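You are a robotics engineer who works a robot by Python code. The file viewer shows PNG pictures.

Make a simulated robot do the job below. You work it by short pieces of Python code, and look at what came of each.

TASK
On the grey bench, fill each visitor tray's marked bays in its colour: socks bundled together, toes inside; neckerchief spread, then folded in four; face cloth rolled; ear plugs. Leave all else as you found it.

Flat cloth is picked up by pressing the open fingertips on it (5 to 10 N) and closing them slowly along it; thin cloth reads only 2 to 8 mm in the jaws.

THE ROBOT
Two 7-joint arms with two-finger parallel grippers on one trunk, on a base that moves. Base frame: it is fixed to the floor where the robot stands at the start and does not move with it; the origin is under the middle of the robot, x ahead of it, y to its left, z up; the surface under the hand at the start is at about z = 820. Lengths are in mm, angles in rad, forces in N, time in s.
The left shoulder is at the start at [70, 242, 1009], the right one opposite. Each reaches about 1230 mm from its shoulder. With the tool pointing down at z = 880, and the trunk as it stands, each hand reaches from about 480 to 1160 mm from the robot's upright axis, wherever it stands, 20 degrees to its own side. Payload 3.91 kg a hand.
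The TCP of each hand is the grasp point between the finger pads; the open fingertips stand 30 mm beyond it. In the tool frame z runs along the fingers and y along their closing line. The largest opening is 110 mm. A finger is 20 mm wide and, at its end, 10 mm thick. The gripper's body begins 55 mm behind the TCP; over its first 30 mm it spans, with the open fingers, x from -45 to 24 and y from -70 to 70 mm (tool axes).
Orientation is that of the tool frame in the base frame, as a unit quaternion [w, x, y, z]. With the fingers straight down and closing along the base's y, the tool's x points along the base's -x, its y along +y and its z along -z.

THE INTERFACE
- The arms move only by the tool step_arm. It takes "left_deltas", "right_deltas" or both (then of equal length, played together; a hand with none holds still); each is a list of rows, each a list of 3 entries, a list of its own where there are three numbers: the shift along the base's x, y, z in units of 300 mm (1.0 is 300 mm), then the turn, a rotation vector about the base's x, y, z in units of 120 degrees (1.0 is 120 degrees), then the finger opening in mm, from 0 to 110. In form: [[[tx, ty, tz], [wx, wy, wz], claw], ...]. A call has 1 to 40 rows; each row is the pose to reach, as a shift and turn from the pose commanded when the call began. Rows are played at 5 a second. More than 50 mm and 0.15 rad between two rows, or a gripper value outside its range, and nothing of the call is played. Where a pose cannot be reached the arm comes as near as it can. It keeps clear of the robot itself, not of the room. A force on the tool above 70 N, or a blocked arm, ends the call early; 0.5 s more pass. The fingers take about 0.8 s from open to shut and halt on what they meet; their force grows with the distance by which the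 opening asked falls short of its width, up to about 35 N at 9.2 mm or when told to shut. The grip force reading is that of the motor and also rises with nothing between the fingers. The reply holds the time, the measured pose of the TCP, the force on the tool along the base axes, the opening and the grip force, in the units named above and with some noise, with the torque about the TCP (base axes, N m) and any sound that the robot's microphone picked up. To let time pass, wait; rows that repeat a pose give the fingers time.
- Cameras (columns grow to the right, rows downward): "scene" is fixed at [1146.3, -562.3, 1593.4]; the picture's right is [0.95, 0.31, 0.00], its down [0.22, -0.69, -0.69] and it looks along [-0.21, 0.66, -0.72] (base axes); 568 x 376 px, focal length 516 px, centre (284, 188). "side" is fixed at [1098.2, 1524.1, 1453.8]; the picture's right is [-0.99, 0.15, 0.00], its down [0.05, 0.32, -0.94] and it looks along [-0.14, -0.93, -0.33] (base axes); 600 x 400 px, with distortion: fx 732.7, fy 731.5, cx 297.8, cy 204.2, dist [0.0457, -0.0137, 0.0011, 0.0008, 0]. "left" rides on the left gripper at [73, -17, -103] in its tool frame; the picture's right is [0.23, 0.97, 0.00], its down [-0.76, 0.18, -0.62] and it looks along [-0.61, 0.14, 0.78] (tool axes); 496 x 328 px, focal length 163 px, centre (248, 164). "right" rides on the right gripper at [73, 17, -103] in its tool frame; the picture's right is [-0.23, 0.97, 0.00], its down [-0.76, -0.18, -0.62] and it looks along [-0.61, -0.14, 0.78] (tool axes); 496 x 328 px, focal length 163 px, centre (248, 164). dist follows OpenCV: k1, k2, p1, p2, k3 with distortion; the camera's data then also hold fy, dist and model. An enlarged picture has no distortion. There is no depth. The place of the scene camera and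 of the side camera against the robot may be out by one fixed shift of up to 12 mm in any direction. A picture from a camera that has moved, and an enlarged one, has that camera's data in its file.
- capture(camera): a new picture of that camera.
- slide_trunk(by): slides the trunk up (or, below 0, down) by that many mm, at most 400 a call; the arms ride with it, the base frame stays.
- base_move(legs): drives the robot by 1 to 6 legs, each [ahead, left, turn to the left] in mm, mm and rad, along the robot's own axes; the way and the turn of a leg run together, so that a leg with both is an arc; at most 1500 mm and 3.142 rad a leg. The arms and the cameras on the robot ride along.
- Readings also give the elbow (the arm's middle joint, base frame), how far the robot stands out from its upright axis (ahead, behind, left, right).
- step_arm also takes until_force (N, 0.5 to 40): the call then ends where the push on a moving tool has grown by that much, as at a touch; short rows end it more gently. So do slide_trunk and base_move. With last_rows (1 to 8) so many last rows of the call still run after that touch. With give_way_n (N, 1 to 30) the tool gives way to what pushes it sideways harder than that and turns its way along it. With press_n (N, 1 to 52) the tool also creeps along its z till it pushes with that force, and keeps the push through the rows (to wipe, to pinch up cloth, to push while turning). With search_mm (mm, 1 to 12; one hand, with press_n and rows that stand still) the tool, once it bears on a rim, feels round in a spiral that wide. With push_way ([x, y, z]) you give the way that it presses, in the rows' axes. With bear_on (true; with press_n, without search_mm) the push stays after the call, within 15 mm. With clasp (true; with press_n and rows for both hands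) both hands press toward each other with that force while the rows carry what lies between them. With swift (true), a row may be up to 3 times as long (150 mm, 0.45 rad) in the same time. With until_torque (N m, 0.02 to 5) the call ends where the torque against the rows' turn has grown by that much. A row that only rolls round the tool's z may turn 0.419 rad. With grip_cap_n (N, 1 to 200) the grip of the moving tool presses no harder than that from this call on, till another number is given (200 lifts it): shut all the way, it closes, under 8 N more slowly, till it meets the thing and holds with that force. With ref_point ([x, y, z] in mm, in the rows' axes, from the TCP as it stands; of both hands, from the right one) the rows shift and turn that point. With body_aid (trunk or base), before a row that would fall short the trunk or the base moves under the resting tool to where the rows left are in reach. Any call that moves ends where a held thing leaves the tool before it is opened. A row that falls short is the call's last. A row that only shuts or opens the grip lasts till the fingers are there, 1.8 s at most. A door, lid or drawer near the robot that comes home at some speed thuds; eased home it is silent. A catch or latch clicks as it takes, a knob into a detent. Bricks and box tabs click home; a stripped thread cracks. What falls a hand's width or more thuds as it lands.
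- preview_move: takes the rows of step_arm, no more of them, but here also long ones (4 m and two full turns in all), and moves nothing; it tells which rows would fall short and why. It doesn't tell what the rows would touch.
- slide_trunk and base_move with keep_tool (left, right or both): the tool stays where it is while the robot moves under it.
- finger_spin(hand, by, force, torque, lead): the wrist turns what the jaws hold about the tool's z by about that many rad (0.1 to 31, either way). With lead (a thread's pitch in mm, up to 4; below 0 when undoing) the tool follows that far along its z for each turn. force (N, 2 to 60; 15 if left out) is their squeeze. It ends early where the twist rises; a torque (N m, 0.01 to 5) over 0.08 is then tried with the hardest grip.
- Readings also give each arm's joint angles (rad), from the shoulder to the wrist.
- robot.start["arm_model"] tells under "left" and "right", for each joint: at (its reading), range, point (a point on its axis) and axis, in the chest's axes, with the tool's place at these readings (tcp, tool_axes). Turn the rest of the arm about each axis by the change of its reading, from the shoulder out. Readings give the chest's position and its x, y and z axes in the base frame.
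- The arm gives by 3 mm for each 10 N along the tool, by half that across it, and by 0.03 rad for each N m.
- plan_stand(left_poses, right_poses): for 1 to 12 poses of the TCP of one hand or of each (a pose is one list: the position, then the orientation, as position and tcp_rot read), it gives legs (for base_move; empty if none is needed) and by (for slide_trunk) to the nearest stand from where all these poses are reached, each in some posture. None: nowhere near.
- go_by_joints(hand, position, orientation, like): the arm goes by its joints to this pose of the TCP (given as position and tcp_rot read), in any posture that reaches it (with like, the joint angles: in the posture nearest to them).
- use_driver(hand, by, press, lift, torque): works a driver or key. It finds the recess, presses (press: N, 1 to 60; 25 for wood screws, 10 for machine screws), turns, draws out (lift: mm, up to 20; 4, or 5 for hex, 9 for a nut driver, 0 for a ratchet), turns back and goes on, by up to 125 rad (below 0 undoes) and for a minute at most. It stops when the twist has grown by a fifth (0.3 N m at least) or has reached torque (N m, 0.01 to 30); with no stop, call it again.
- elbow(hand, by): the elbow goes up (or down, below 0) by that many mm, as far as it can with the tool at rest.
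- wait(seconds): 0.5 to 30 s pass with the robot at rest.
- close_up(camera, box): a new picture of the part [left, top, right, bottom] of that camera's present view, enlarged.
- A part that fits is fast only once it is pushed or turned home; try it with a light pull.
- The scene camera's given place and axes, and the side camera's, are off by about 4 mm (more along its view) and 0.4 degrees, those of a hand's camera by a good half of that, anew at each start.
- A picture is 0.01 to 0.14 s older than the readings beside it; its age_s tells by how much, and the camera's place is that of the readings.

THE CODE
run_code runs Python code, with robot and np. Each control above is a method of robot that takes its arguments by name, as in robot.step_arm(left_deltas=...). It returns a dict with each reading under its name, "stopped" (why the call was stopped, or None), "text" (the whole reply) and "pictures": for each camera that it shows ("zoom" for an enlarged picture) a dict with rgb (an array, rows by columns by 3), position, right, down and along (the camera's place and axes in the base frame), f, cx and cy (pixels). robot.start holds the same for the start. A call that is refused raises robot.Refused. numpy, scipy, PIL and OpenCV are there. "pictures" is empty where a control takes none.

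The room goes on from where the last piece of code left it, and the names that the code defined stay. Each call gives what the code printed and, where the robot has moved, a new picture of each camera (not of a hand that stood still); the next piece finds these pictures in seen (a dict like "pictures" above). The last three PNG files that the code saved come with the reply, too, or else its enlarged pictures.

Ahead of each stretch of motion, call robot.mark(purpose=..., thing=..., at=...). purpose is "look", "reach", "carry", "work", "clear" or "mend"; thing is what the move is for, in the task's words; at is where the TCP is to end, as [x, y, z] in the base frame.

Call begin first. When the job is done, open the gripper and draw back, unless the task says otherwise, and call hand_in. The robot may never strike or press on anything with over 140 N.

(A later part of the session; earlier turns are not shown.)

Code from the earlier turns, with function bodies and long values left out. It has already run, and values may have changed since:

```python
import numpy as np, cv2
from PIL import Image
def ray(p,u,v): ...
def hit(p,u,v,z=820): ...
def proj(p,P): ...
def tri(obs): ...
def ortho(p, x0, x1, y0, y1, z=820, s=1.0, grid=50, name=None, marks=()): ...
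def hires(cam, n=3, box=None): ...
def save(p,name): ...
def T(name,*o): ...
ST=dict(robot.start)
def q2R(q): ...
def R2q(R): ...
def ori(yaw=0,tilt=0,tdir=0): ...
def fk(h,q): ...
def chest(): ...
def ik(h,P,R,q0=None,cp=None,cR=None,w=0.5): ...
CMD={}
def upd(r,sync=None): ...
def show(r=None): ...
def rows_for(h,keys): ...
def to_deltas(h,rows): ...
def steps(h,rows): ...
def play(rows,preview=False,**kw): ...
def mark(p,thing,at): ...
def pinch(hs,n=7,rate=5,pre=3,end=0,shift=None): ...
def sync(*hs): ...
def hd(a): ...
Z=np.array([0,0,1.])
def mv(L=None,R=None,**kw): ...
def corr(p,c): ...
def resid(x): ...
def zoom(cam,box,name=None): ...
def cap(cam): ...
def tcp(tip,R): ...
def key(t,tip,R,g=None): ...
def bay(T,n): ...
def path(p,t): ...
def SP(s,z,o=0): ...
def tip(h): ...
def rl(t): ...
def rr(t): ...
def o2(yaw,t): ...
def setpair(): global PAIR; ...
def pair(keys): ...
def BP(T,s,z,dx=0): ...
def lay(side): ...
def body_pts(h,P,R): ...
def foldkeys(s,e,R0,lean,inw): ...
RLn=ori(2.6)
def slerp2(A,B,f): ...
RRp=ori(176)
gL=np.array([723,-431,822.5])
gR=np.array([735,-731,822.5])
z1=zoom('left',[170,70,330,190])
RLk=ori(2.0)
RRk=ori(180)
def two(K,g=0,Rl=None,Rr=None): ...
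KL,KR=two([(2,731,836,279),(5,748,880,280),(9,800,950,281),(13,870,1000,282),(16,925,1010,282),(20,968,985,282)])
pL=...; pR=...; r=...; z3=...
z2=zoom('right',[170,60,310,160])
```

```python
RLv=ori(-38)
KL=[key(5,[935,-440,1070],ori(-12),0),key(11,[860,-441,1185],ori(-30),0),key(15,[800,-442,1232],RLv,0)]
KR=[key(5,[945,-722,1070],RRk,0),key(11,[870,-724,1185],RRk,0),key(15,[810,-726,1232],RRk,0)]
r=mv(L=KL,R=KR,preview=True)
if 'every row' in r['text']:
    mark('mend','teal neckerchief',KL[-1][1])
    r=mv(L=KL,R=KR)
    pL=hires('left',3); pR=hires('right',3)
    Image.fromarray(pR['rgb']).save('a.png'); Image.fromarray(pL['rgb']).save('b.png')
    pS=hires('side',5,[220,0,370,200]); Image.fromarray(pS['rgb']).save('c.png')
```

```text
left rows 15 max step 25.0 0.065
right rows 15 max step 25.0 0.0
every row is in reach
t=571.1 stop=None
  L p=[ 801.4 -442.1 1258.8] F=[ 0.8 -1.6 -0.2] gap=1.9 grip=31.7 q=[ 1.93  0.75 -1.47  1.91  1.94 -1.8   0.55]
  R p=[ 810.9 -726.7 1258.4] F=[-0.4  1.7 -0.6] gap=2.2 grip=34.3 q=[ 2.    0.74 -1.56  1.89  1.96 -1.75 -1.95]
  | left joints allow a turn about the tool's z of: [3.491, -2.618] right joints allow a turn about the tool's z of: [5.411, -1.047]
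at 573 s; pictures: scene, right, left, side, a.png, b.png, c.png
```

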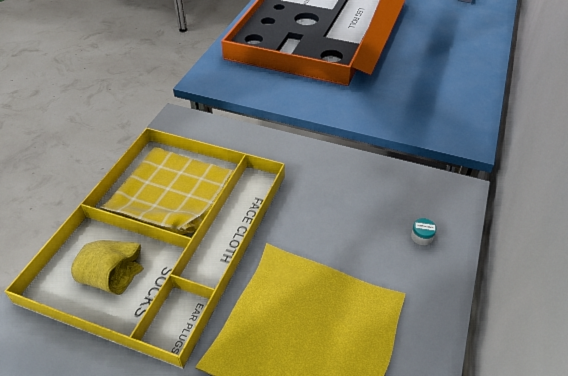

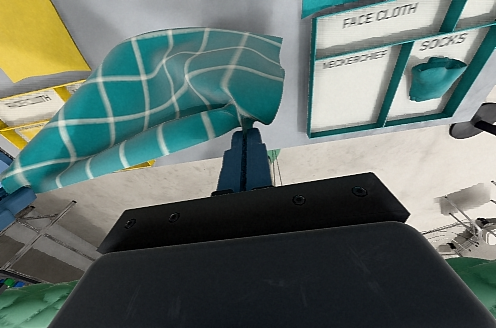

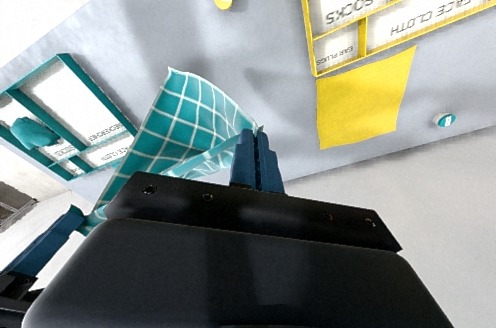

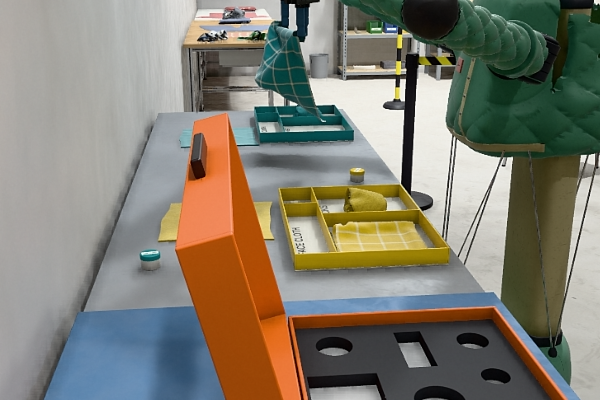

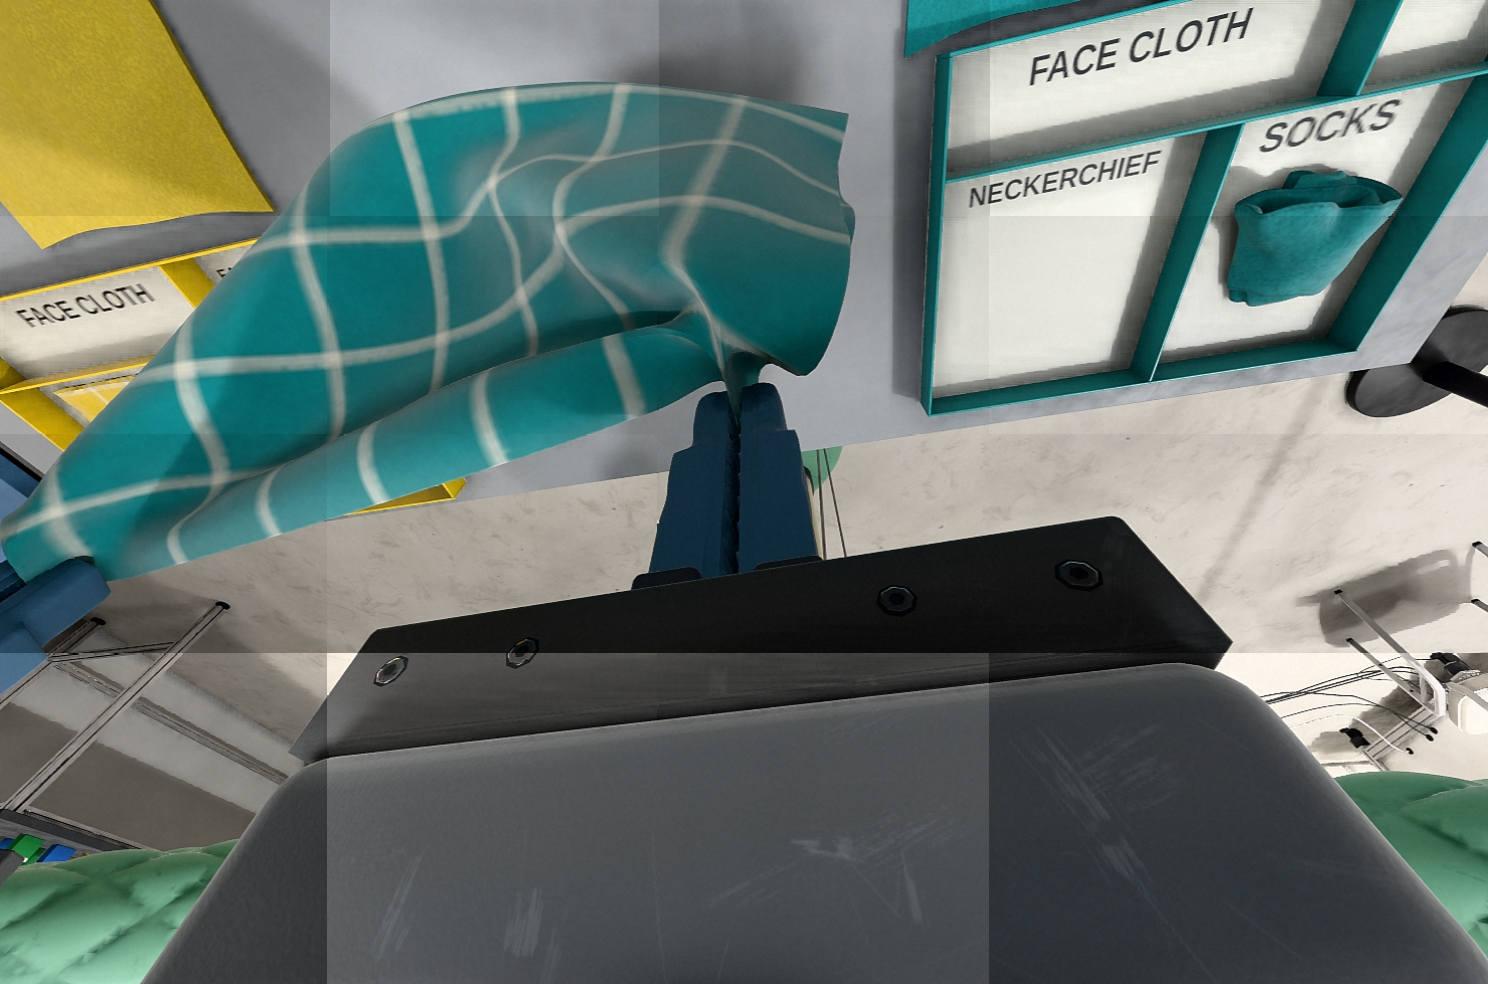

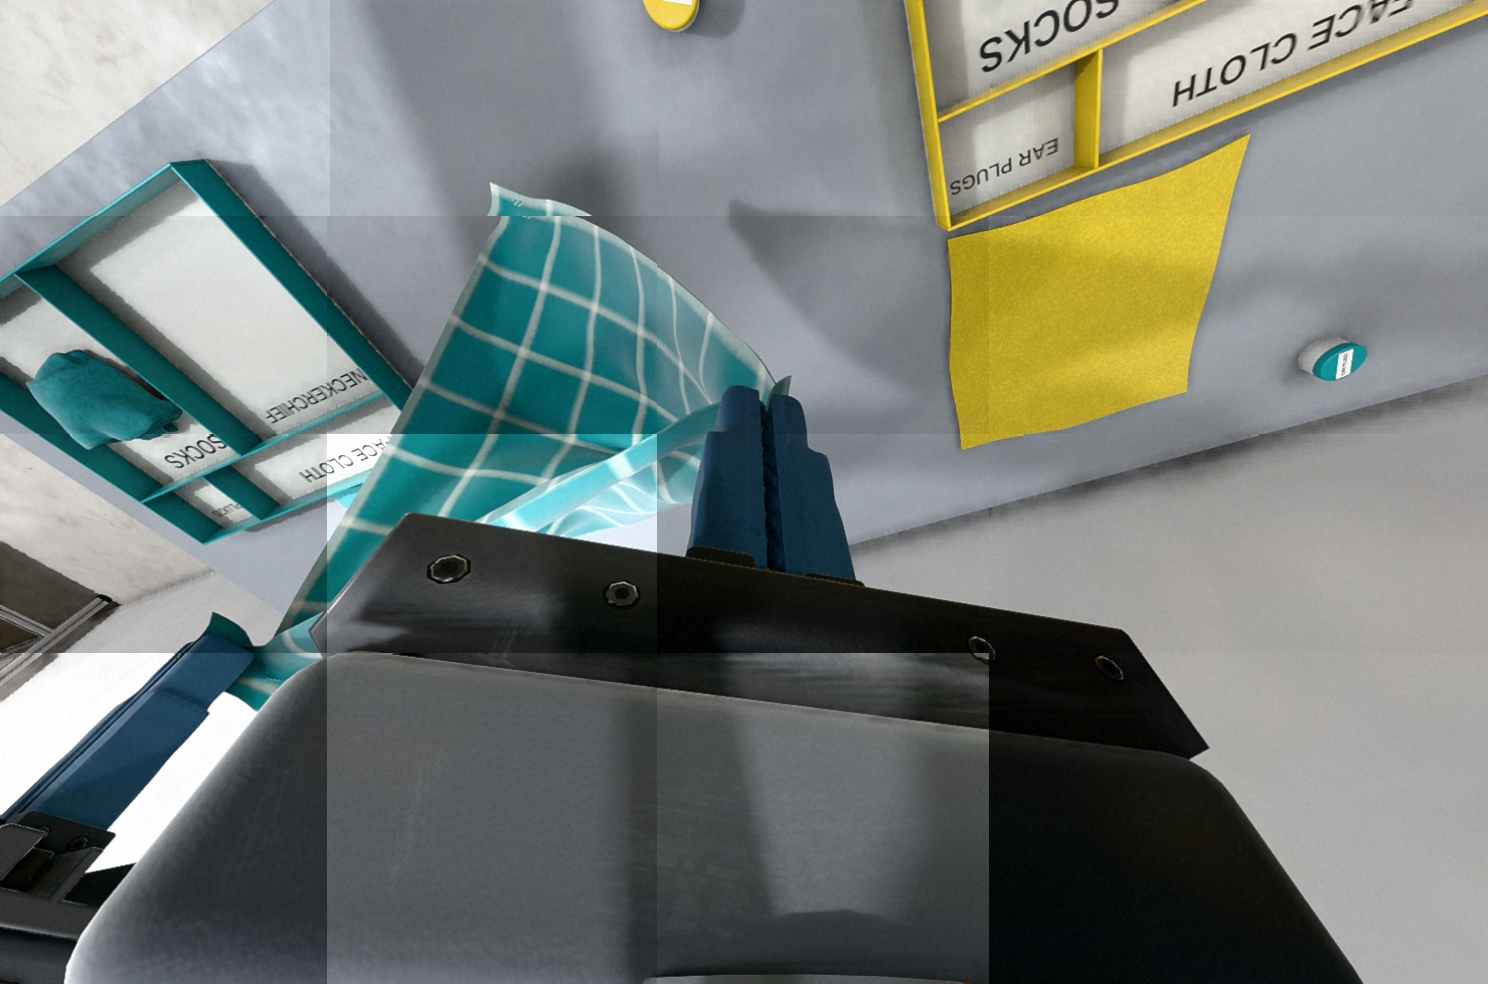

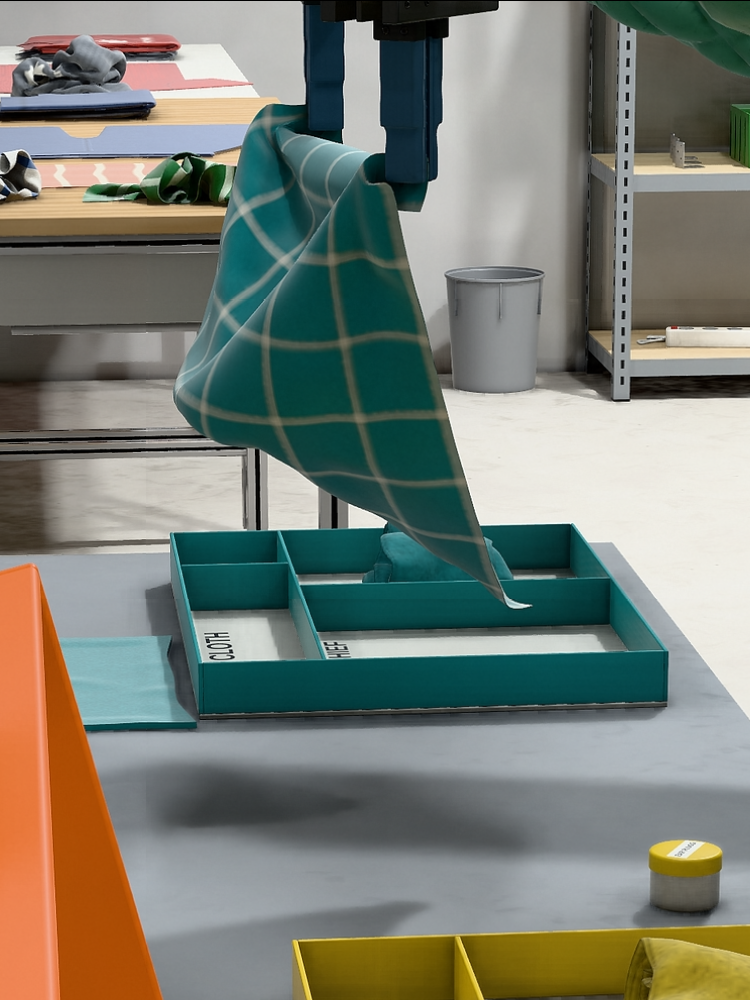

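```python
z1=zoom('left',[45,180,128,245]); Image.fromarray(cv2.resize(z1['rgb'],None,fx=2,fy=2,interpolation=cv2.INTER_CUBIC)).save('a.png')
z3=zoom('side',[255,5,315,55]); Image.fromarray(cv2.resize(z3['rgb'],None,fx=2,fy=2,interpolation=cv2.INTER_CUBIC)).save('c.png')
# where was the lower right corner right after the pinch?
Rr=ori(176); P=np.array([734.4,-722.6,851.2]); M=Rr.as_matrix()
pm=dict(position=P+M@np.array([73,17,-103.]),right=M@np.array([-0.23,0.97,0]),down=M@np.array([-0.76,-0.18,-0.62]),along=M@np.array([-0.61,-0.14,0.78]),f=163,cx=248,cy=164)
print(hit(pm,293,104,822))
Rr=ori(182.6); P=np.array([727.3,-738.2,866.1]); M=Rr.as_matrix()
pm=dict(position=P+M@np.array([73,17,-103.]),right=M@np.array([-0.23,0.97,0]),down=M@np.array([-0.76,-0.18,-0.62]),along=M@np.array([-0.61,-0.14,0.78]),f=163,cx=248,cy=164)
print(hit(pm,287,89,822))
```

```text
[ 752.76 -766.43  822.  ]
[ 758.59 -777.97  822.  ]
at 573 s; pictures: a.png, c.png
```

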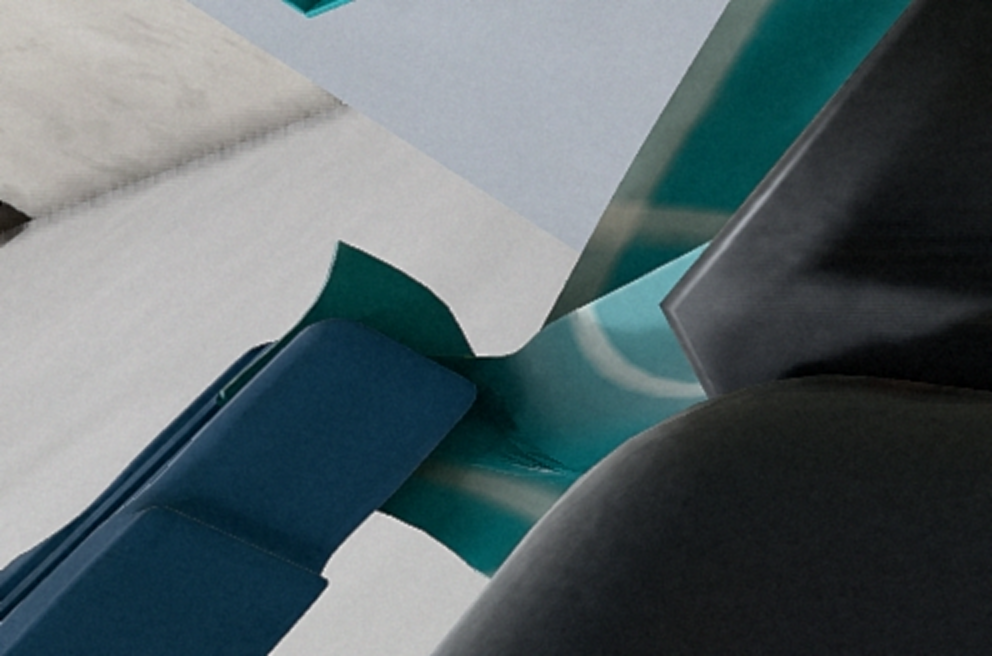

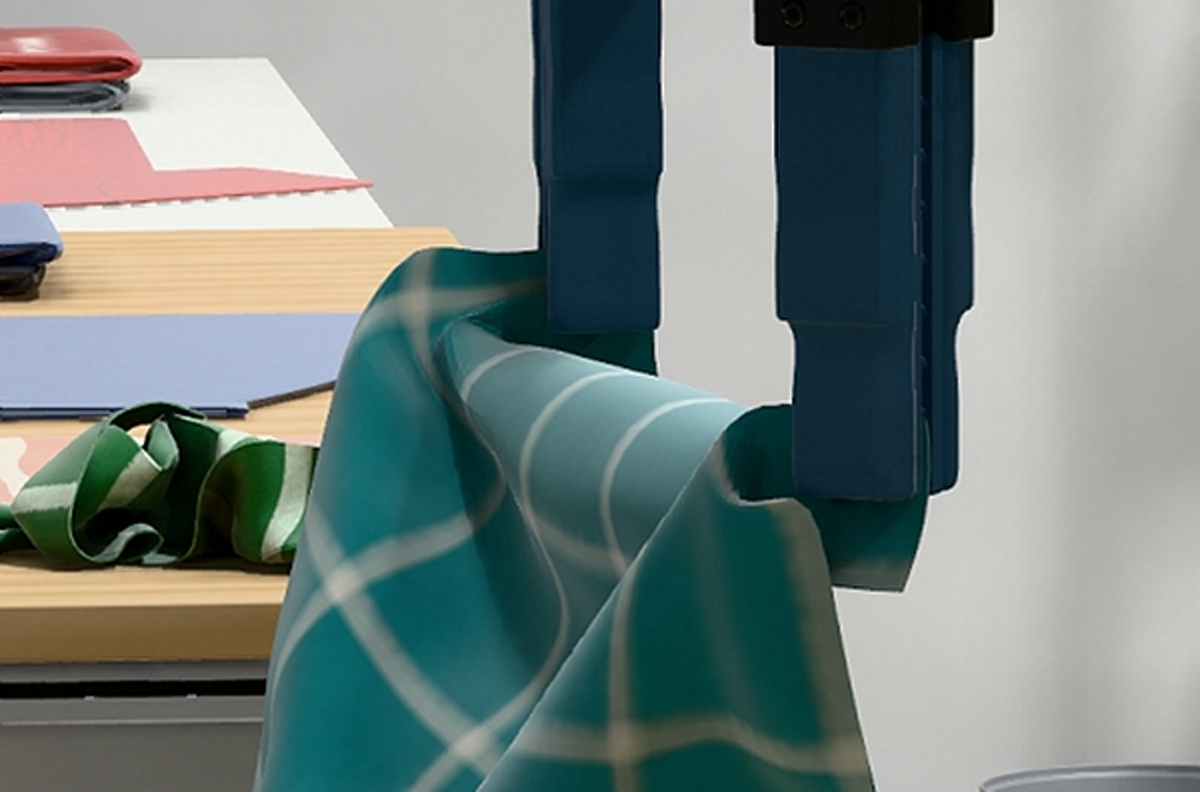

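```python
KL=[key(8,[800,-441,1232],ori(28),0)]
KR=[key(8,[810,-727,1232],ori(140),0)]
mark('mend','teal neckerchief',KL[-1][1])
r=mv(L=KL,R=KR)
pS=hires('side',5,[220,0,370,200]); Image.fromarray(pS['rgb']).save('c.png')
z2=zoom('right',[150,30,330,160]); Image.fromarray(cv2.resize(z2['rgb'],None,fx=2,fy=2,interpolation=cv2.INTER_CUBIC)).save('a.png')
```

```text
t=575.8 stop=None
  L p=[ 800.6 -443.9 1259.1] F=[  0.9 -10.9  -0.1] gap=1.9 grip=32.5 q=[ 2.03  0.76 -1.59  1.91  1.98 -1.72  1.67]
  R p=[ 810.2 -724.4 1259.3] F=[-0.8 10.8 -0.5] gap=2.2 grip=34.4 q=[ 2.06  0.74 -1.63  1.9   2.   -1.7  -1.27]
  | left joints allow a turn about the tool's z of: [4.712, -1.396] right joints allow a turn about the tool's z of: [4.712, -1.745]
at 576 s; pictures: scene, right, left, side, c.png, a.png
```

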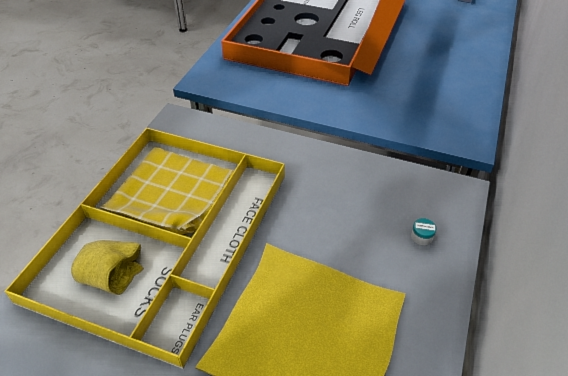

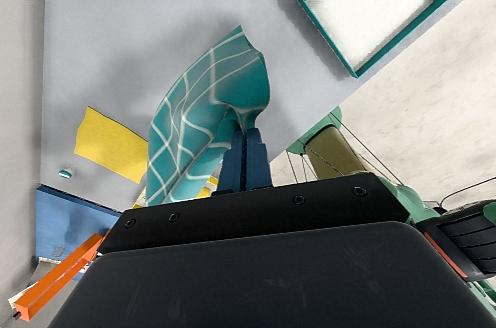

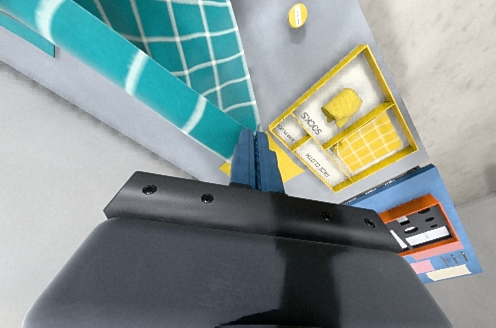

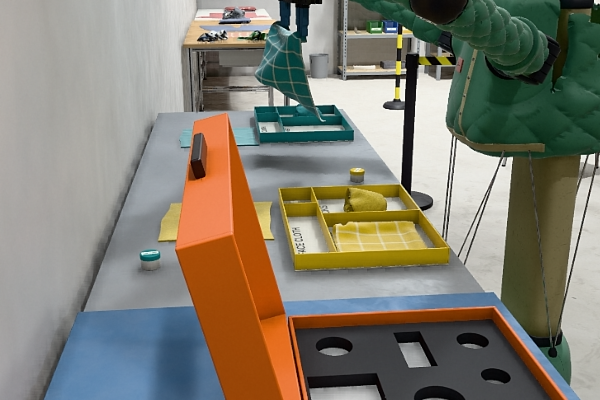

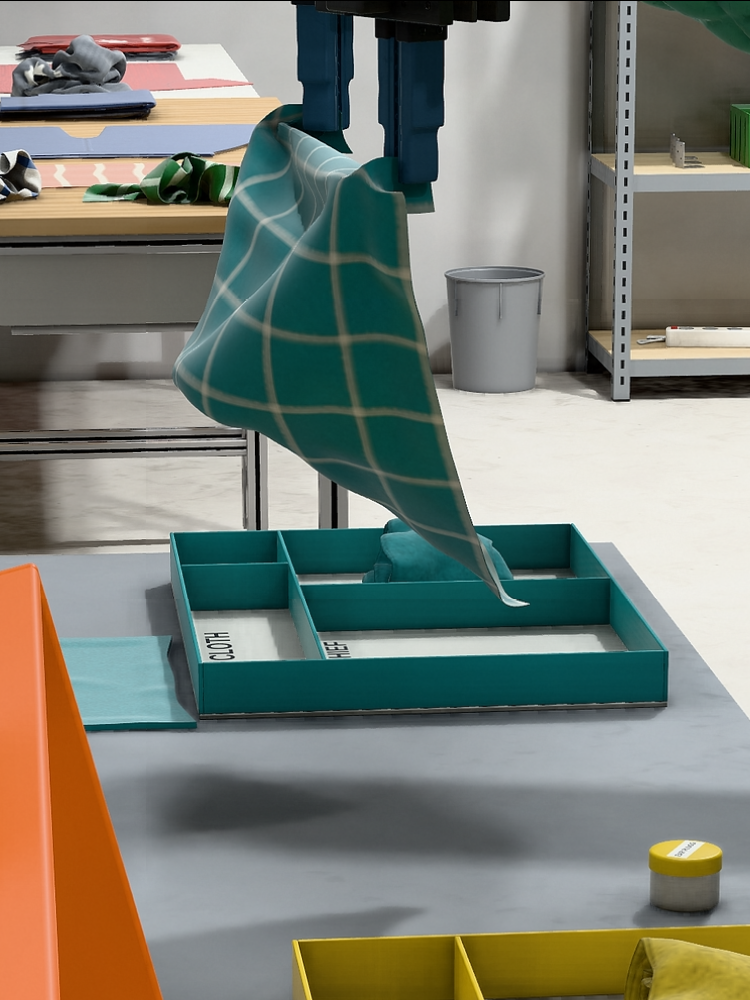

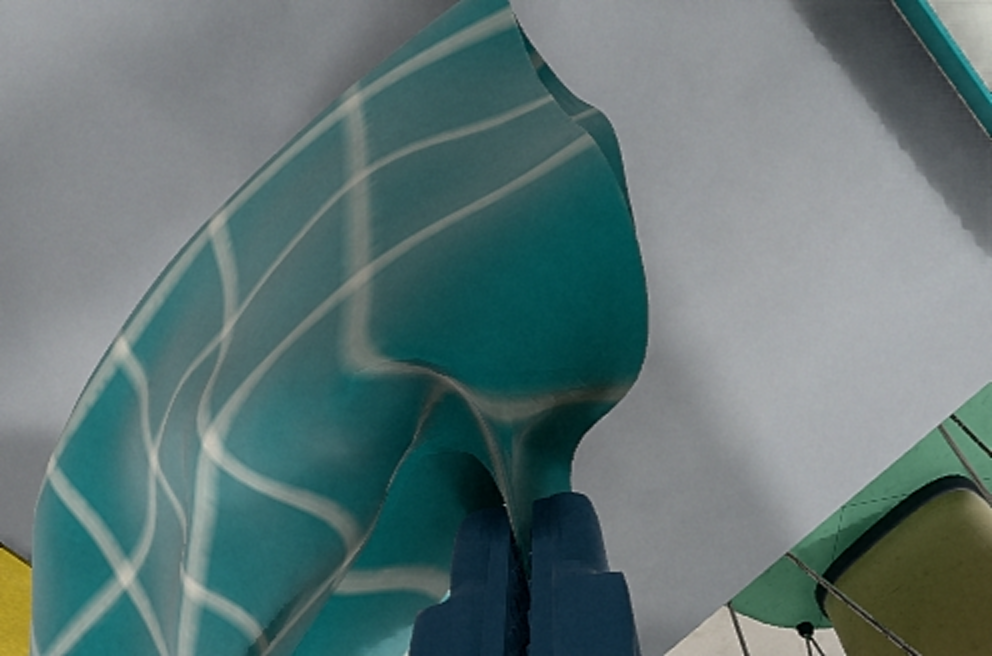

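```python
def two(K,g=0,Rl=None,Rr=None):
    L=[];R=[]
    for t,x,z,w in K:
        c=np.array([x,-584.,z]); d=hd(92.0)*w/2
        L.append(key(t,c+d,Rl or RLk,g)); R.append(key(t,c-d,Rr or RRk,g))
    return L,R
KL,KR=two([(6,900,1230,278),(12,1050,1222,279),(15,1085,1200,279),(18,1070,1150,279),(26,940,990,280),(33,810,865,280),(36,772,838,280),(39,750,826,280)])
r=mv(L=KL,R=KR,preview=True)
if 'every row' in r['text']:
    mark('mend','teal neckerchief',KL[-1][1])
    r=mv(L=KL,R=KR)
    pL=hires('left',3); pR=hires('right',3)
    Image.fromarray(pR['rgb']).save('a.png')
    z3=zoom('side',[225,125,345,205]); Image.fromarray(cv2.resize(z3['rgb'],None,fx=2,fy=2,interpolation=cv2.INTER_CUBIC)).save('c.png')
```

```text
left rows 47 max step 24.0 0.093
right rows 47 max step 24.0 0.144
every row is in reach
t=586.4 stop=None
  L p=[ 745.  -444.8  853.4] F=[0.4 0.5 0.1] gap=1.9 grip=32.3 q=[ 1.56  0.81 -1.83  2.15  1.41 -1.35  1.39]
  R p=[ 754.5 -724.7  853.9] F=[-0.1 -0.4 -0.2] gap=2.2 grip=34.3 q=[ 1.58  0.8  -1.85  2.13  1.42 -1.34 -1.78]
  | left joints allow a turn about the tool's z of: [4.363, -1.571] right joints allow a turn about the tool's z of: [4.887, -1.222]
at 586 s; pictures: scene, right, left, side, a.png, c.png
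```

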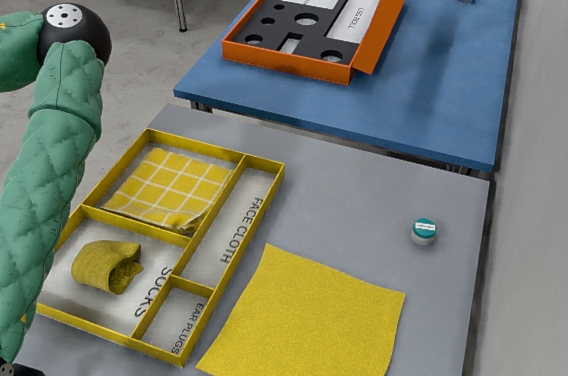

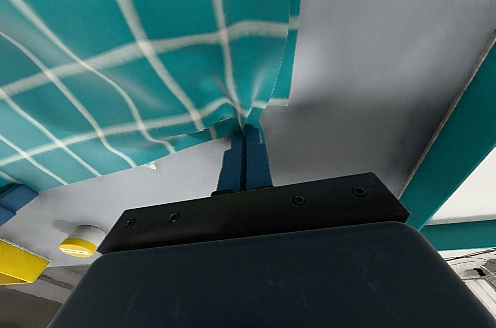

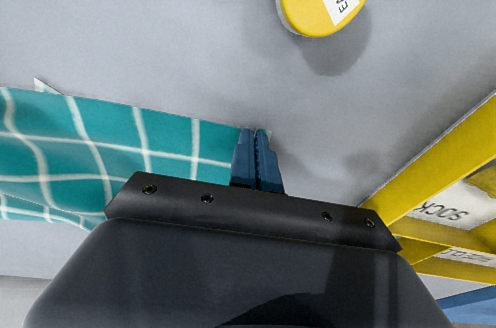

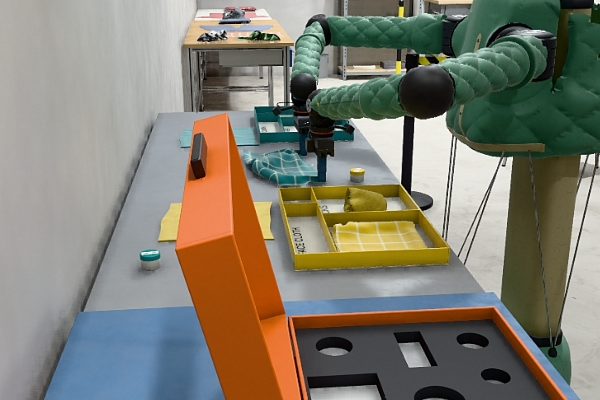

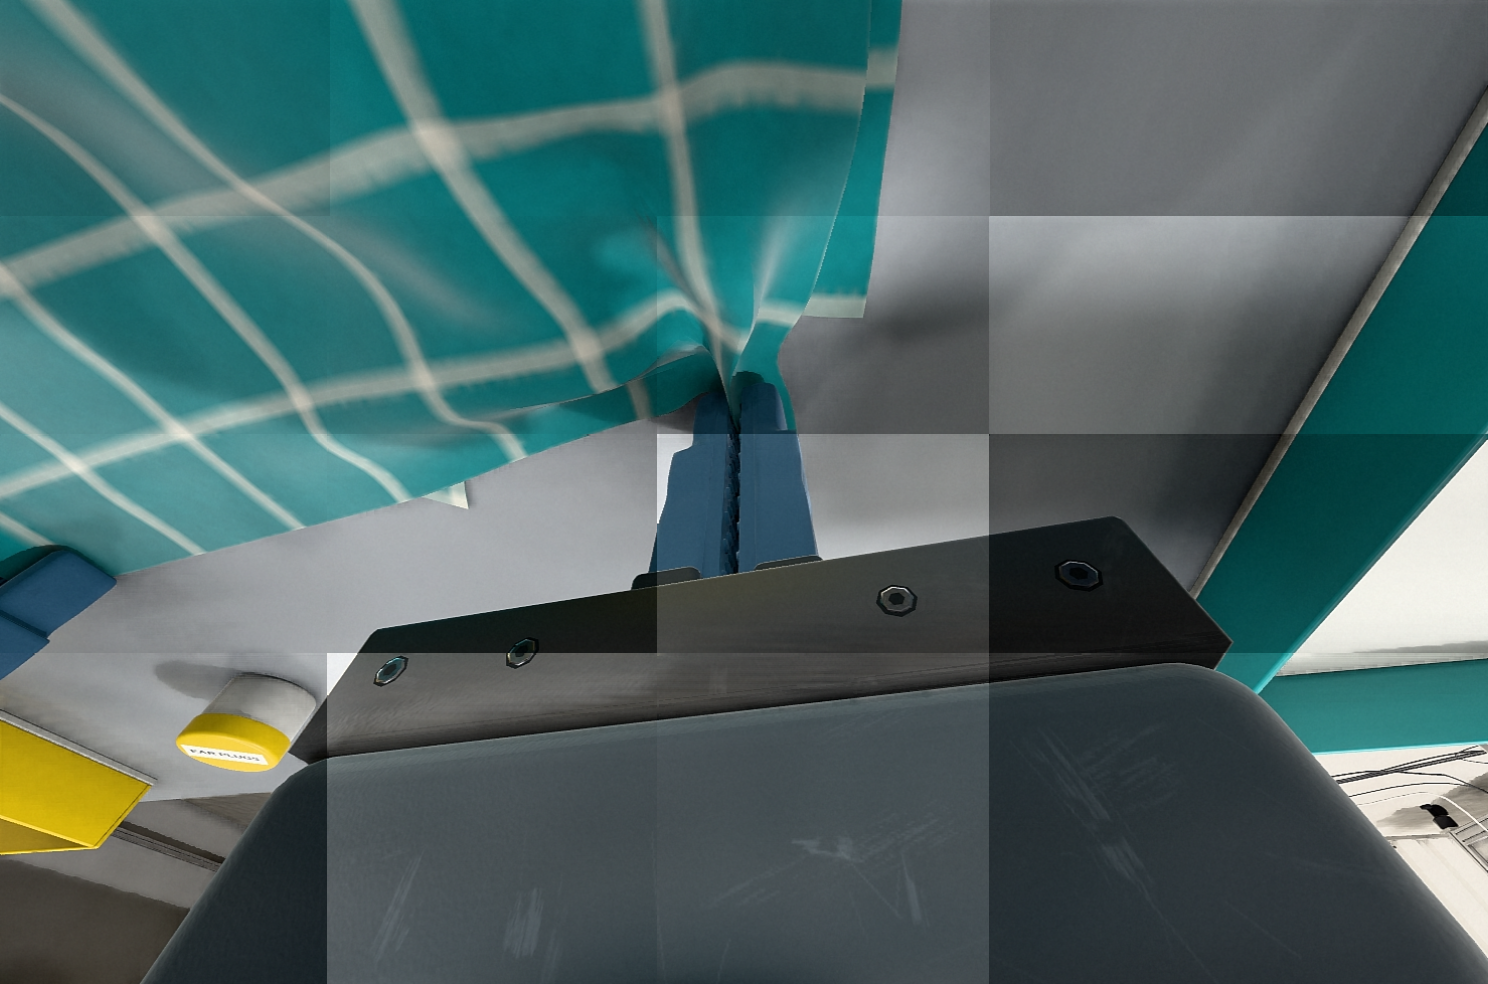

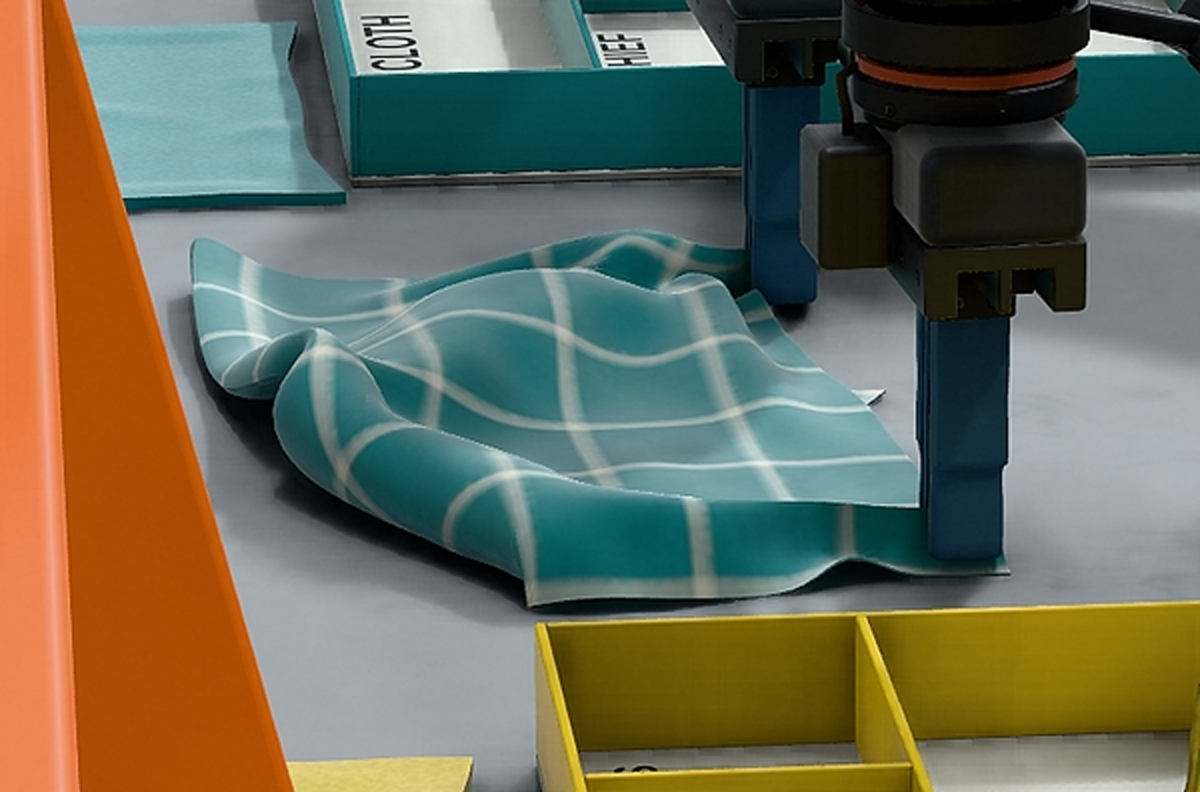

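```python
P,R,g=CMD['right']; P=P.copy(); P[2]=851.5
rows=[(P,R,0),(P,R,0)]+[(P+np.array([0,-x/2*0.9,0]),R,x) for x in(14,20,26,32,38,44,44)]
mark('mend','teal neckerchief top hem',rows[-1][0])
r=play({'right':rows},press_n=4)
sync('right')
r=mv(R=[key(3,tip('right')+[0,-3,26],R,50)])
pR=hires('right',3); Image.fromarray(pR['rgb']).save('a.png')
ortho(pR,690,860,-830,-600,z=822,s=4,grid=20,marks=[tip('right')],name='b.png')
z3=zoom('side',[255,135,335,190]); Image.fromarray(cv2.resize(z3['rgb'],None,fx=2,fy=2,interpolation=cv2.INTER_CUBIC)).save('c.png')
```

```text
t=588.3 stop=None
  L p=[ 745.  -444.9  853.6] F=[0.4 0.7 0.3] gap=1.9 grip=32.2 q=[ 1.56  0.81 -1.83  2.15  1.41 -1.35  1.39]
  R p=[ 755.1 -743.7  851.2] F=[-0.4  0.5  3.1] gap=44.2 grip=0.1 q=[ 1.58  0.83 -1.85  2.14  1.41 -1.33 -1.81]
  | right joints allow a turn about the tool's z of: [4.887, -1.047]
t=589.7 stop=None
  L p=[ 745.1 -445.   853.6] F=[0.1 0.5 0. ] gap=1.9 grip=33.0 q=[ 1.56  0.81 -1.83  2.15  1.41 -1.35  1.39]
  R p=[ 754.5 -747.5  875.6] F=[ 0.  -0.5 -0.2] gap=51.1 grip=0.1 q=[ 1.6   0.85 -1.83  2.15  1.45 -1.36 -1.82]
  | right joints allow a turn about the tool's z of: [4.887, -1.047]
at 590 s; pictures: scene, right, side, a.png, b.png, c.png
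```

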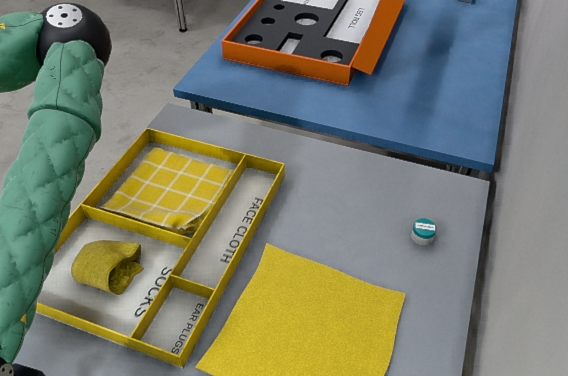

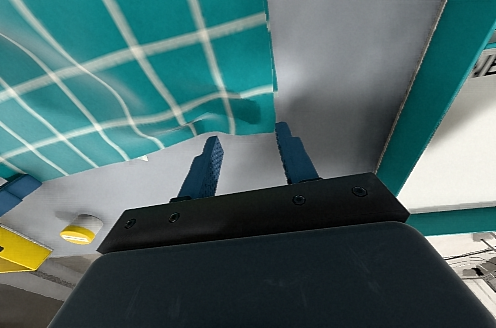

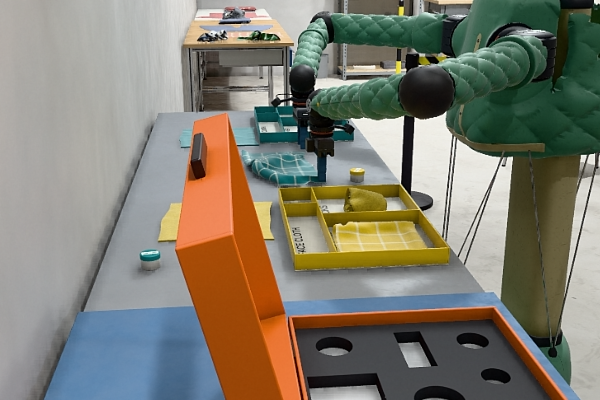

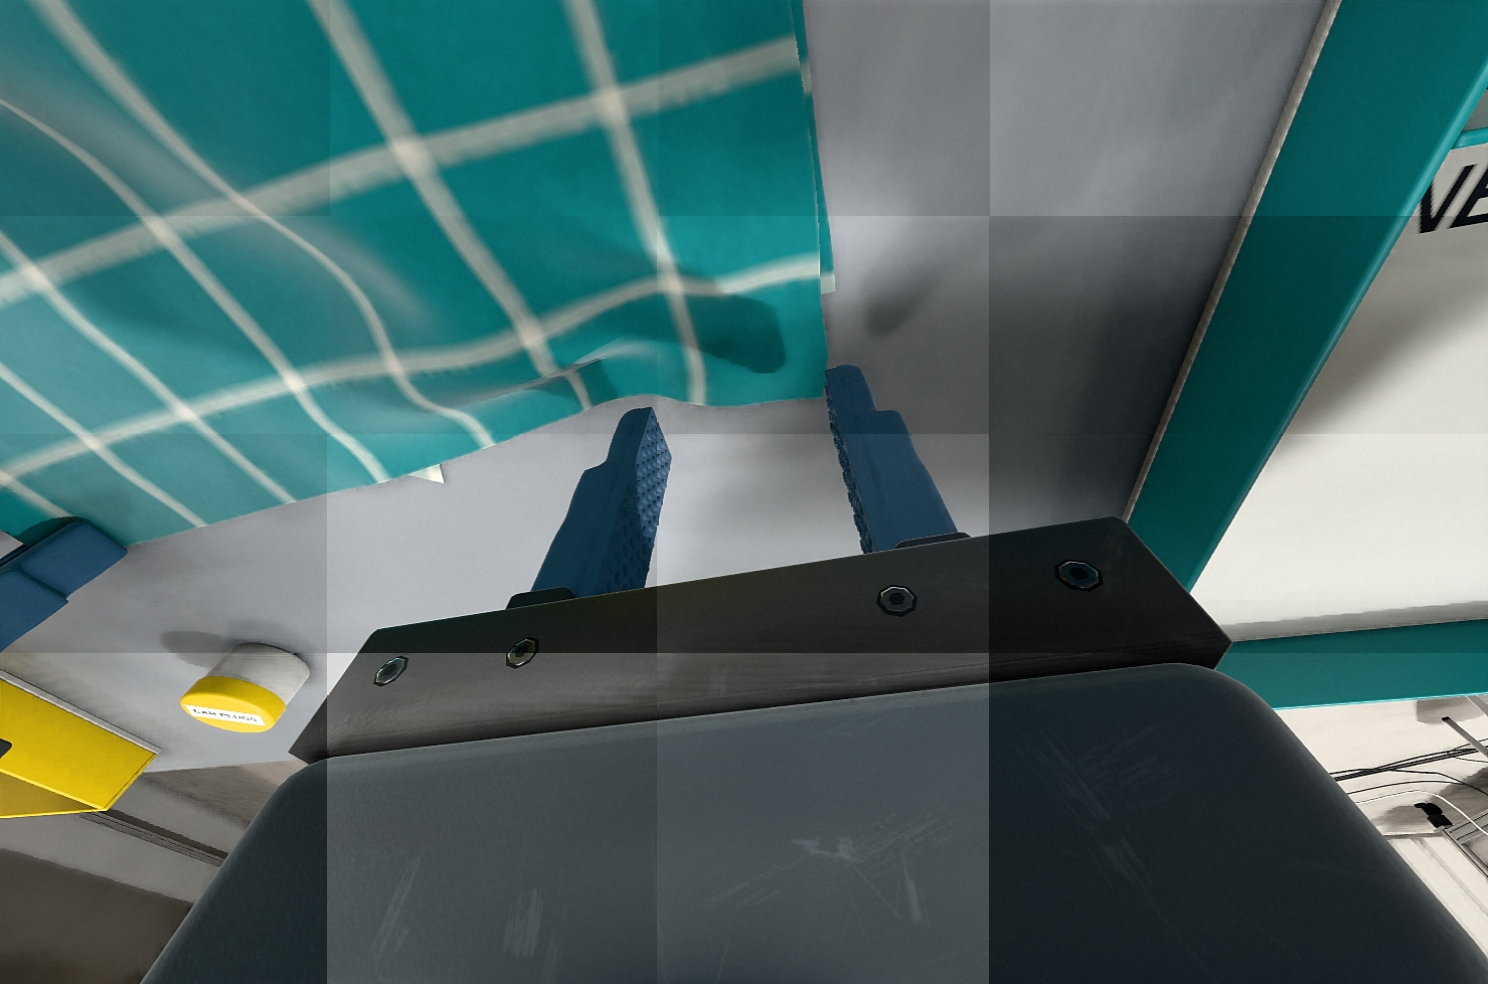

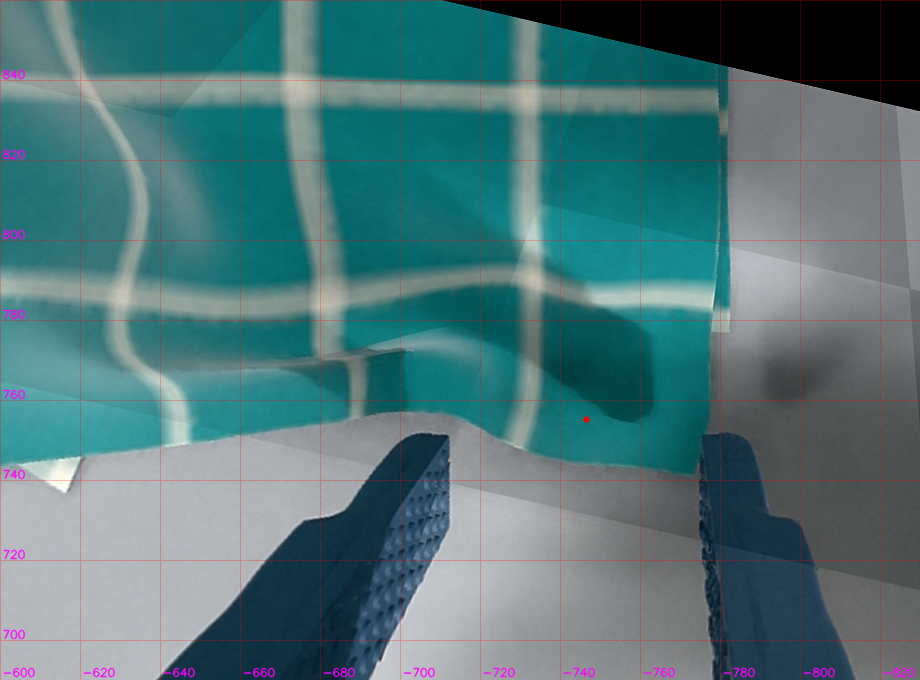

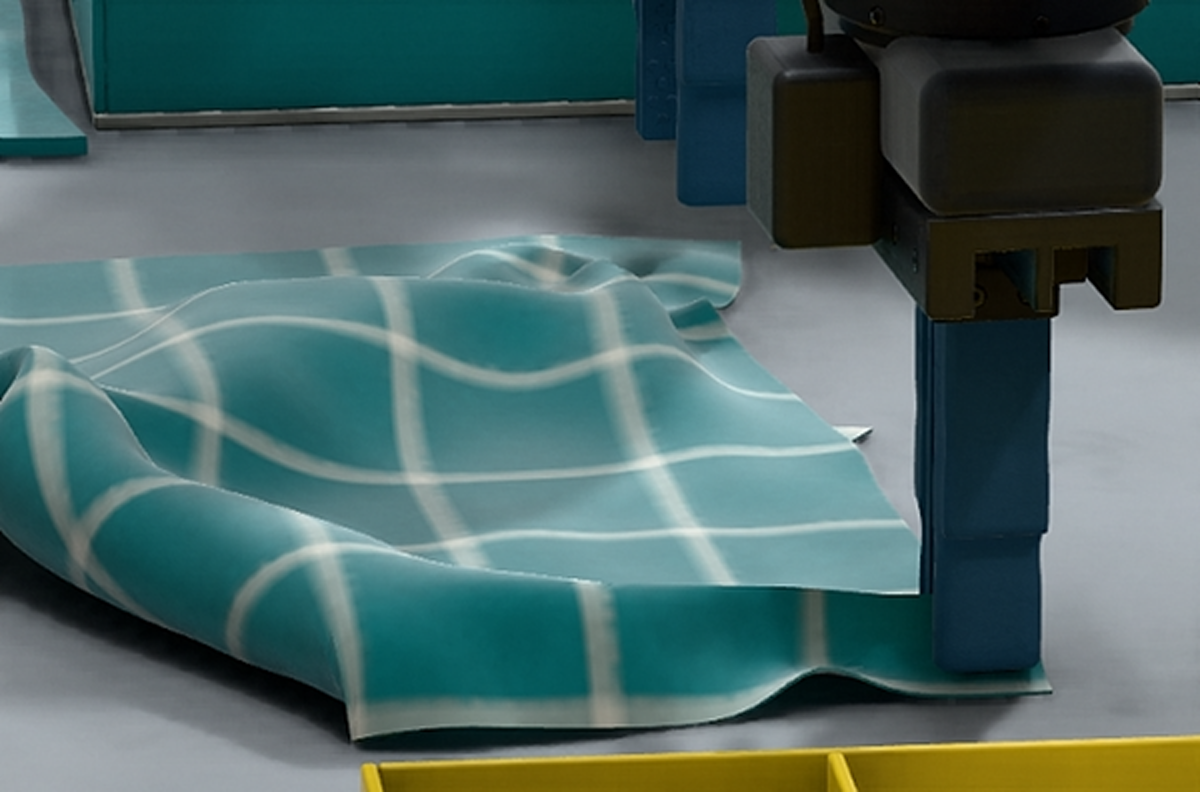

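```python
c=np.array([741.5,-773.5,822]); RRq=ori(210)
g=c+12*hd(30)+2.5*hd(120)
mark('mend','teal neckerchief top corner',tcp(g,RRq))
mv(R=[key(4,g+Z*14,RRq,54),key(6,g,RRq,54)])
r=pinch(['right'],n=5,rate=6,pre=2,shift={'right':hd(120)*1.5})
if ST['right_finger_gap']>0.8:
    sync('right')
    r=mv(L=[key(6,[770,-444,885],RLk,0)],R=[key(2,tip('right')+[3,3,12],RRq,0),key(6,[778,-754,890],ori(200),0)])
pR=hires('right',3); Image.fromarray(pR['rgb']).save('a.png')
pL=hires('left',3); Image.fromarray(pL['rgb']).save('b.png')
z3=zoom('side',[235,110,345,195]); Image.fromarray(cv2.resize(z3['rgb'],None,fx=2,fy=2,interpolation=cv2.INTER_CUBIC)).save('c.png')
```

```text
t=591.5 stop=None
  L p=[ 744.8 -444.7  853.5] F=[0.4 0.4 0.5] gap=1.9 grip=32.1 q=[ 1.56  0.81 -1.83  2.15  1.41 -1.35  1.39]
  R p=[ 750.1 -765.8  849.9] F=[-0.2 -0.8 -0.3] gap=54.0 grip=0.0 q=[ 1.59  0.87 -1.87  2.15  1.42 -1.33 -2.36]
  | right joints allow a turn about the tool's z of: [5.411, -0.524]
t=595.5 stop=None
  L p=[ 744.9 -444.7  853.4] F=[0.3 0.5 0.3] gap=1.9 grip=32.5 q=[ 1.56  0.81 -1.83  2.15  1.41 -1.35  1.39]
  R p=[ 749.5 -764.8  849.8] F=[ 0.3 -2.5  4.5] gap=1.9 grip=27.9 q=[ 1.59  0.87 -1.87  2.15  1.41 -1.33 -2.36]
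  | right joints allow a turn about the tool's z of: [5.411, -0.524]
t=597.6 stop=None
  L p=[ 769.8 -444.5  912.7] F=[0.2 0.3 0.2] gap=1.9 grip=32.2 q=[ 1.63  0.8  -1.78  2.12  1.5  -1.4   1.34]
  R p=[ 777.9 -753.8  918.2] F=[-0.2 -0.4 -0.2] gap=1.9 grip=28.2 q=[ 1.66  0.85 -1.81  2.11  1.53 -1.39 -2.22]
  | left joints allow a turn about the tool's z of: [4.189, -1.571] right joints allow a turn about the tool's z of: [5.236, -0.698]
at 598 s; pictures: scene, right, left, side, a.png, b.png, c.png
```

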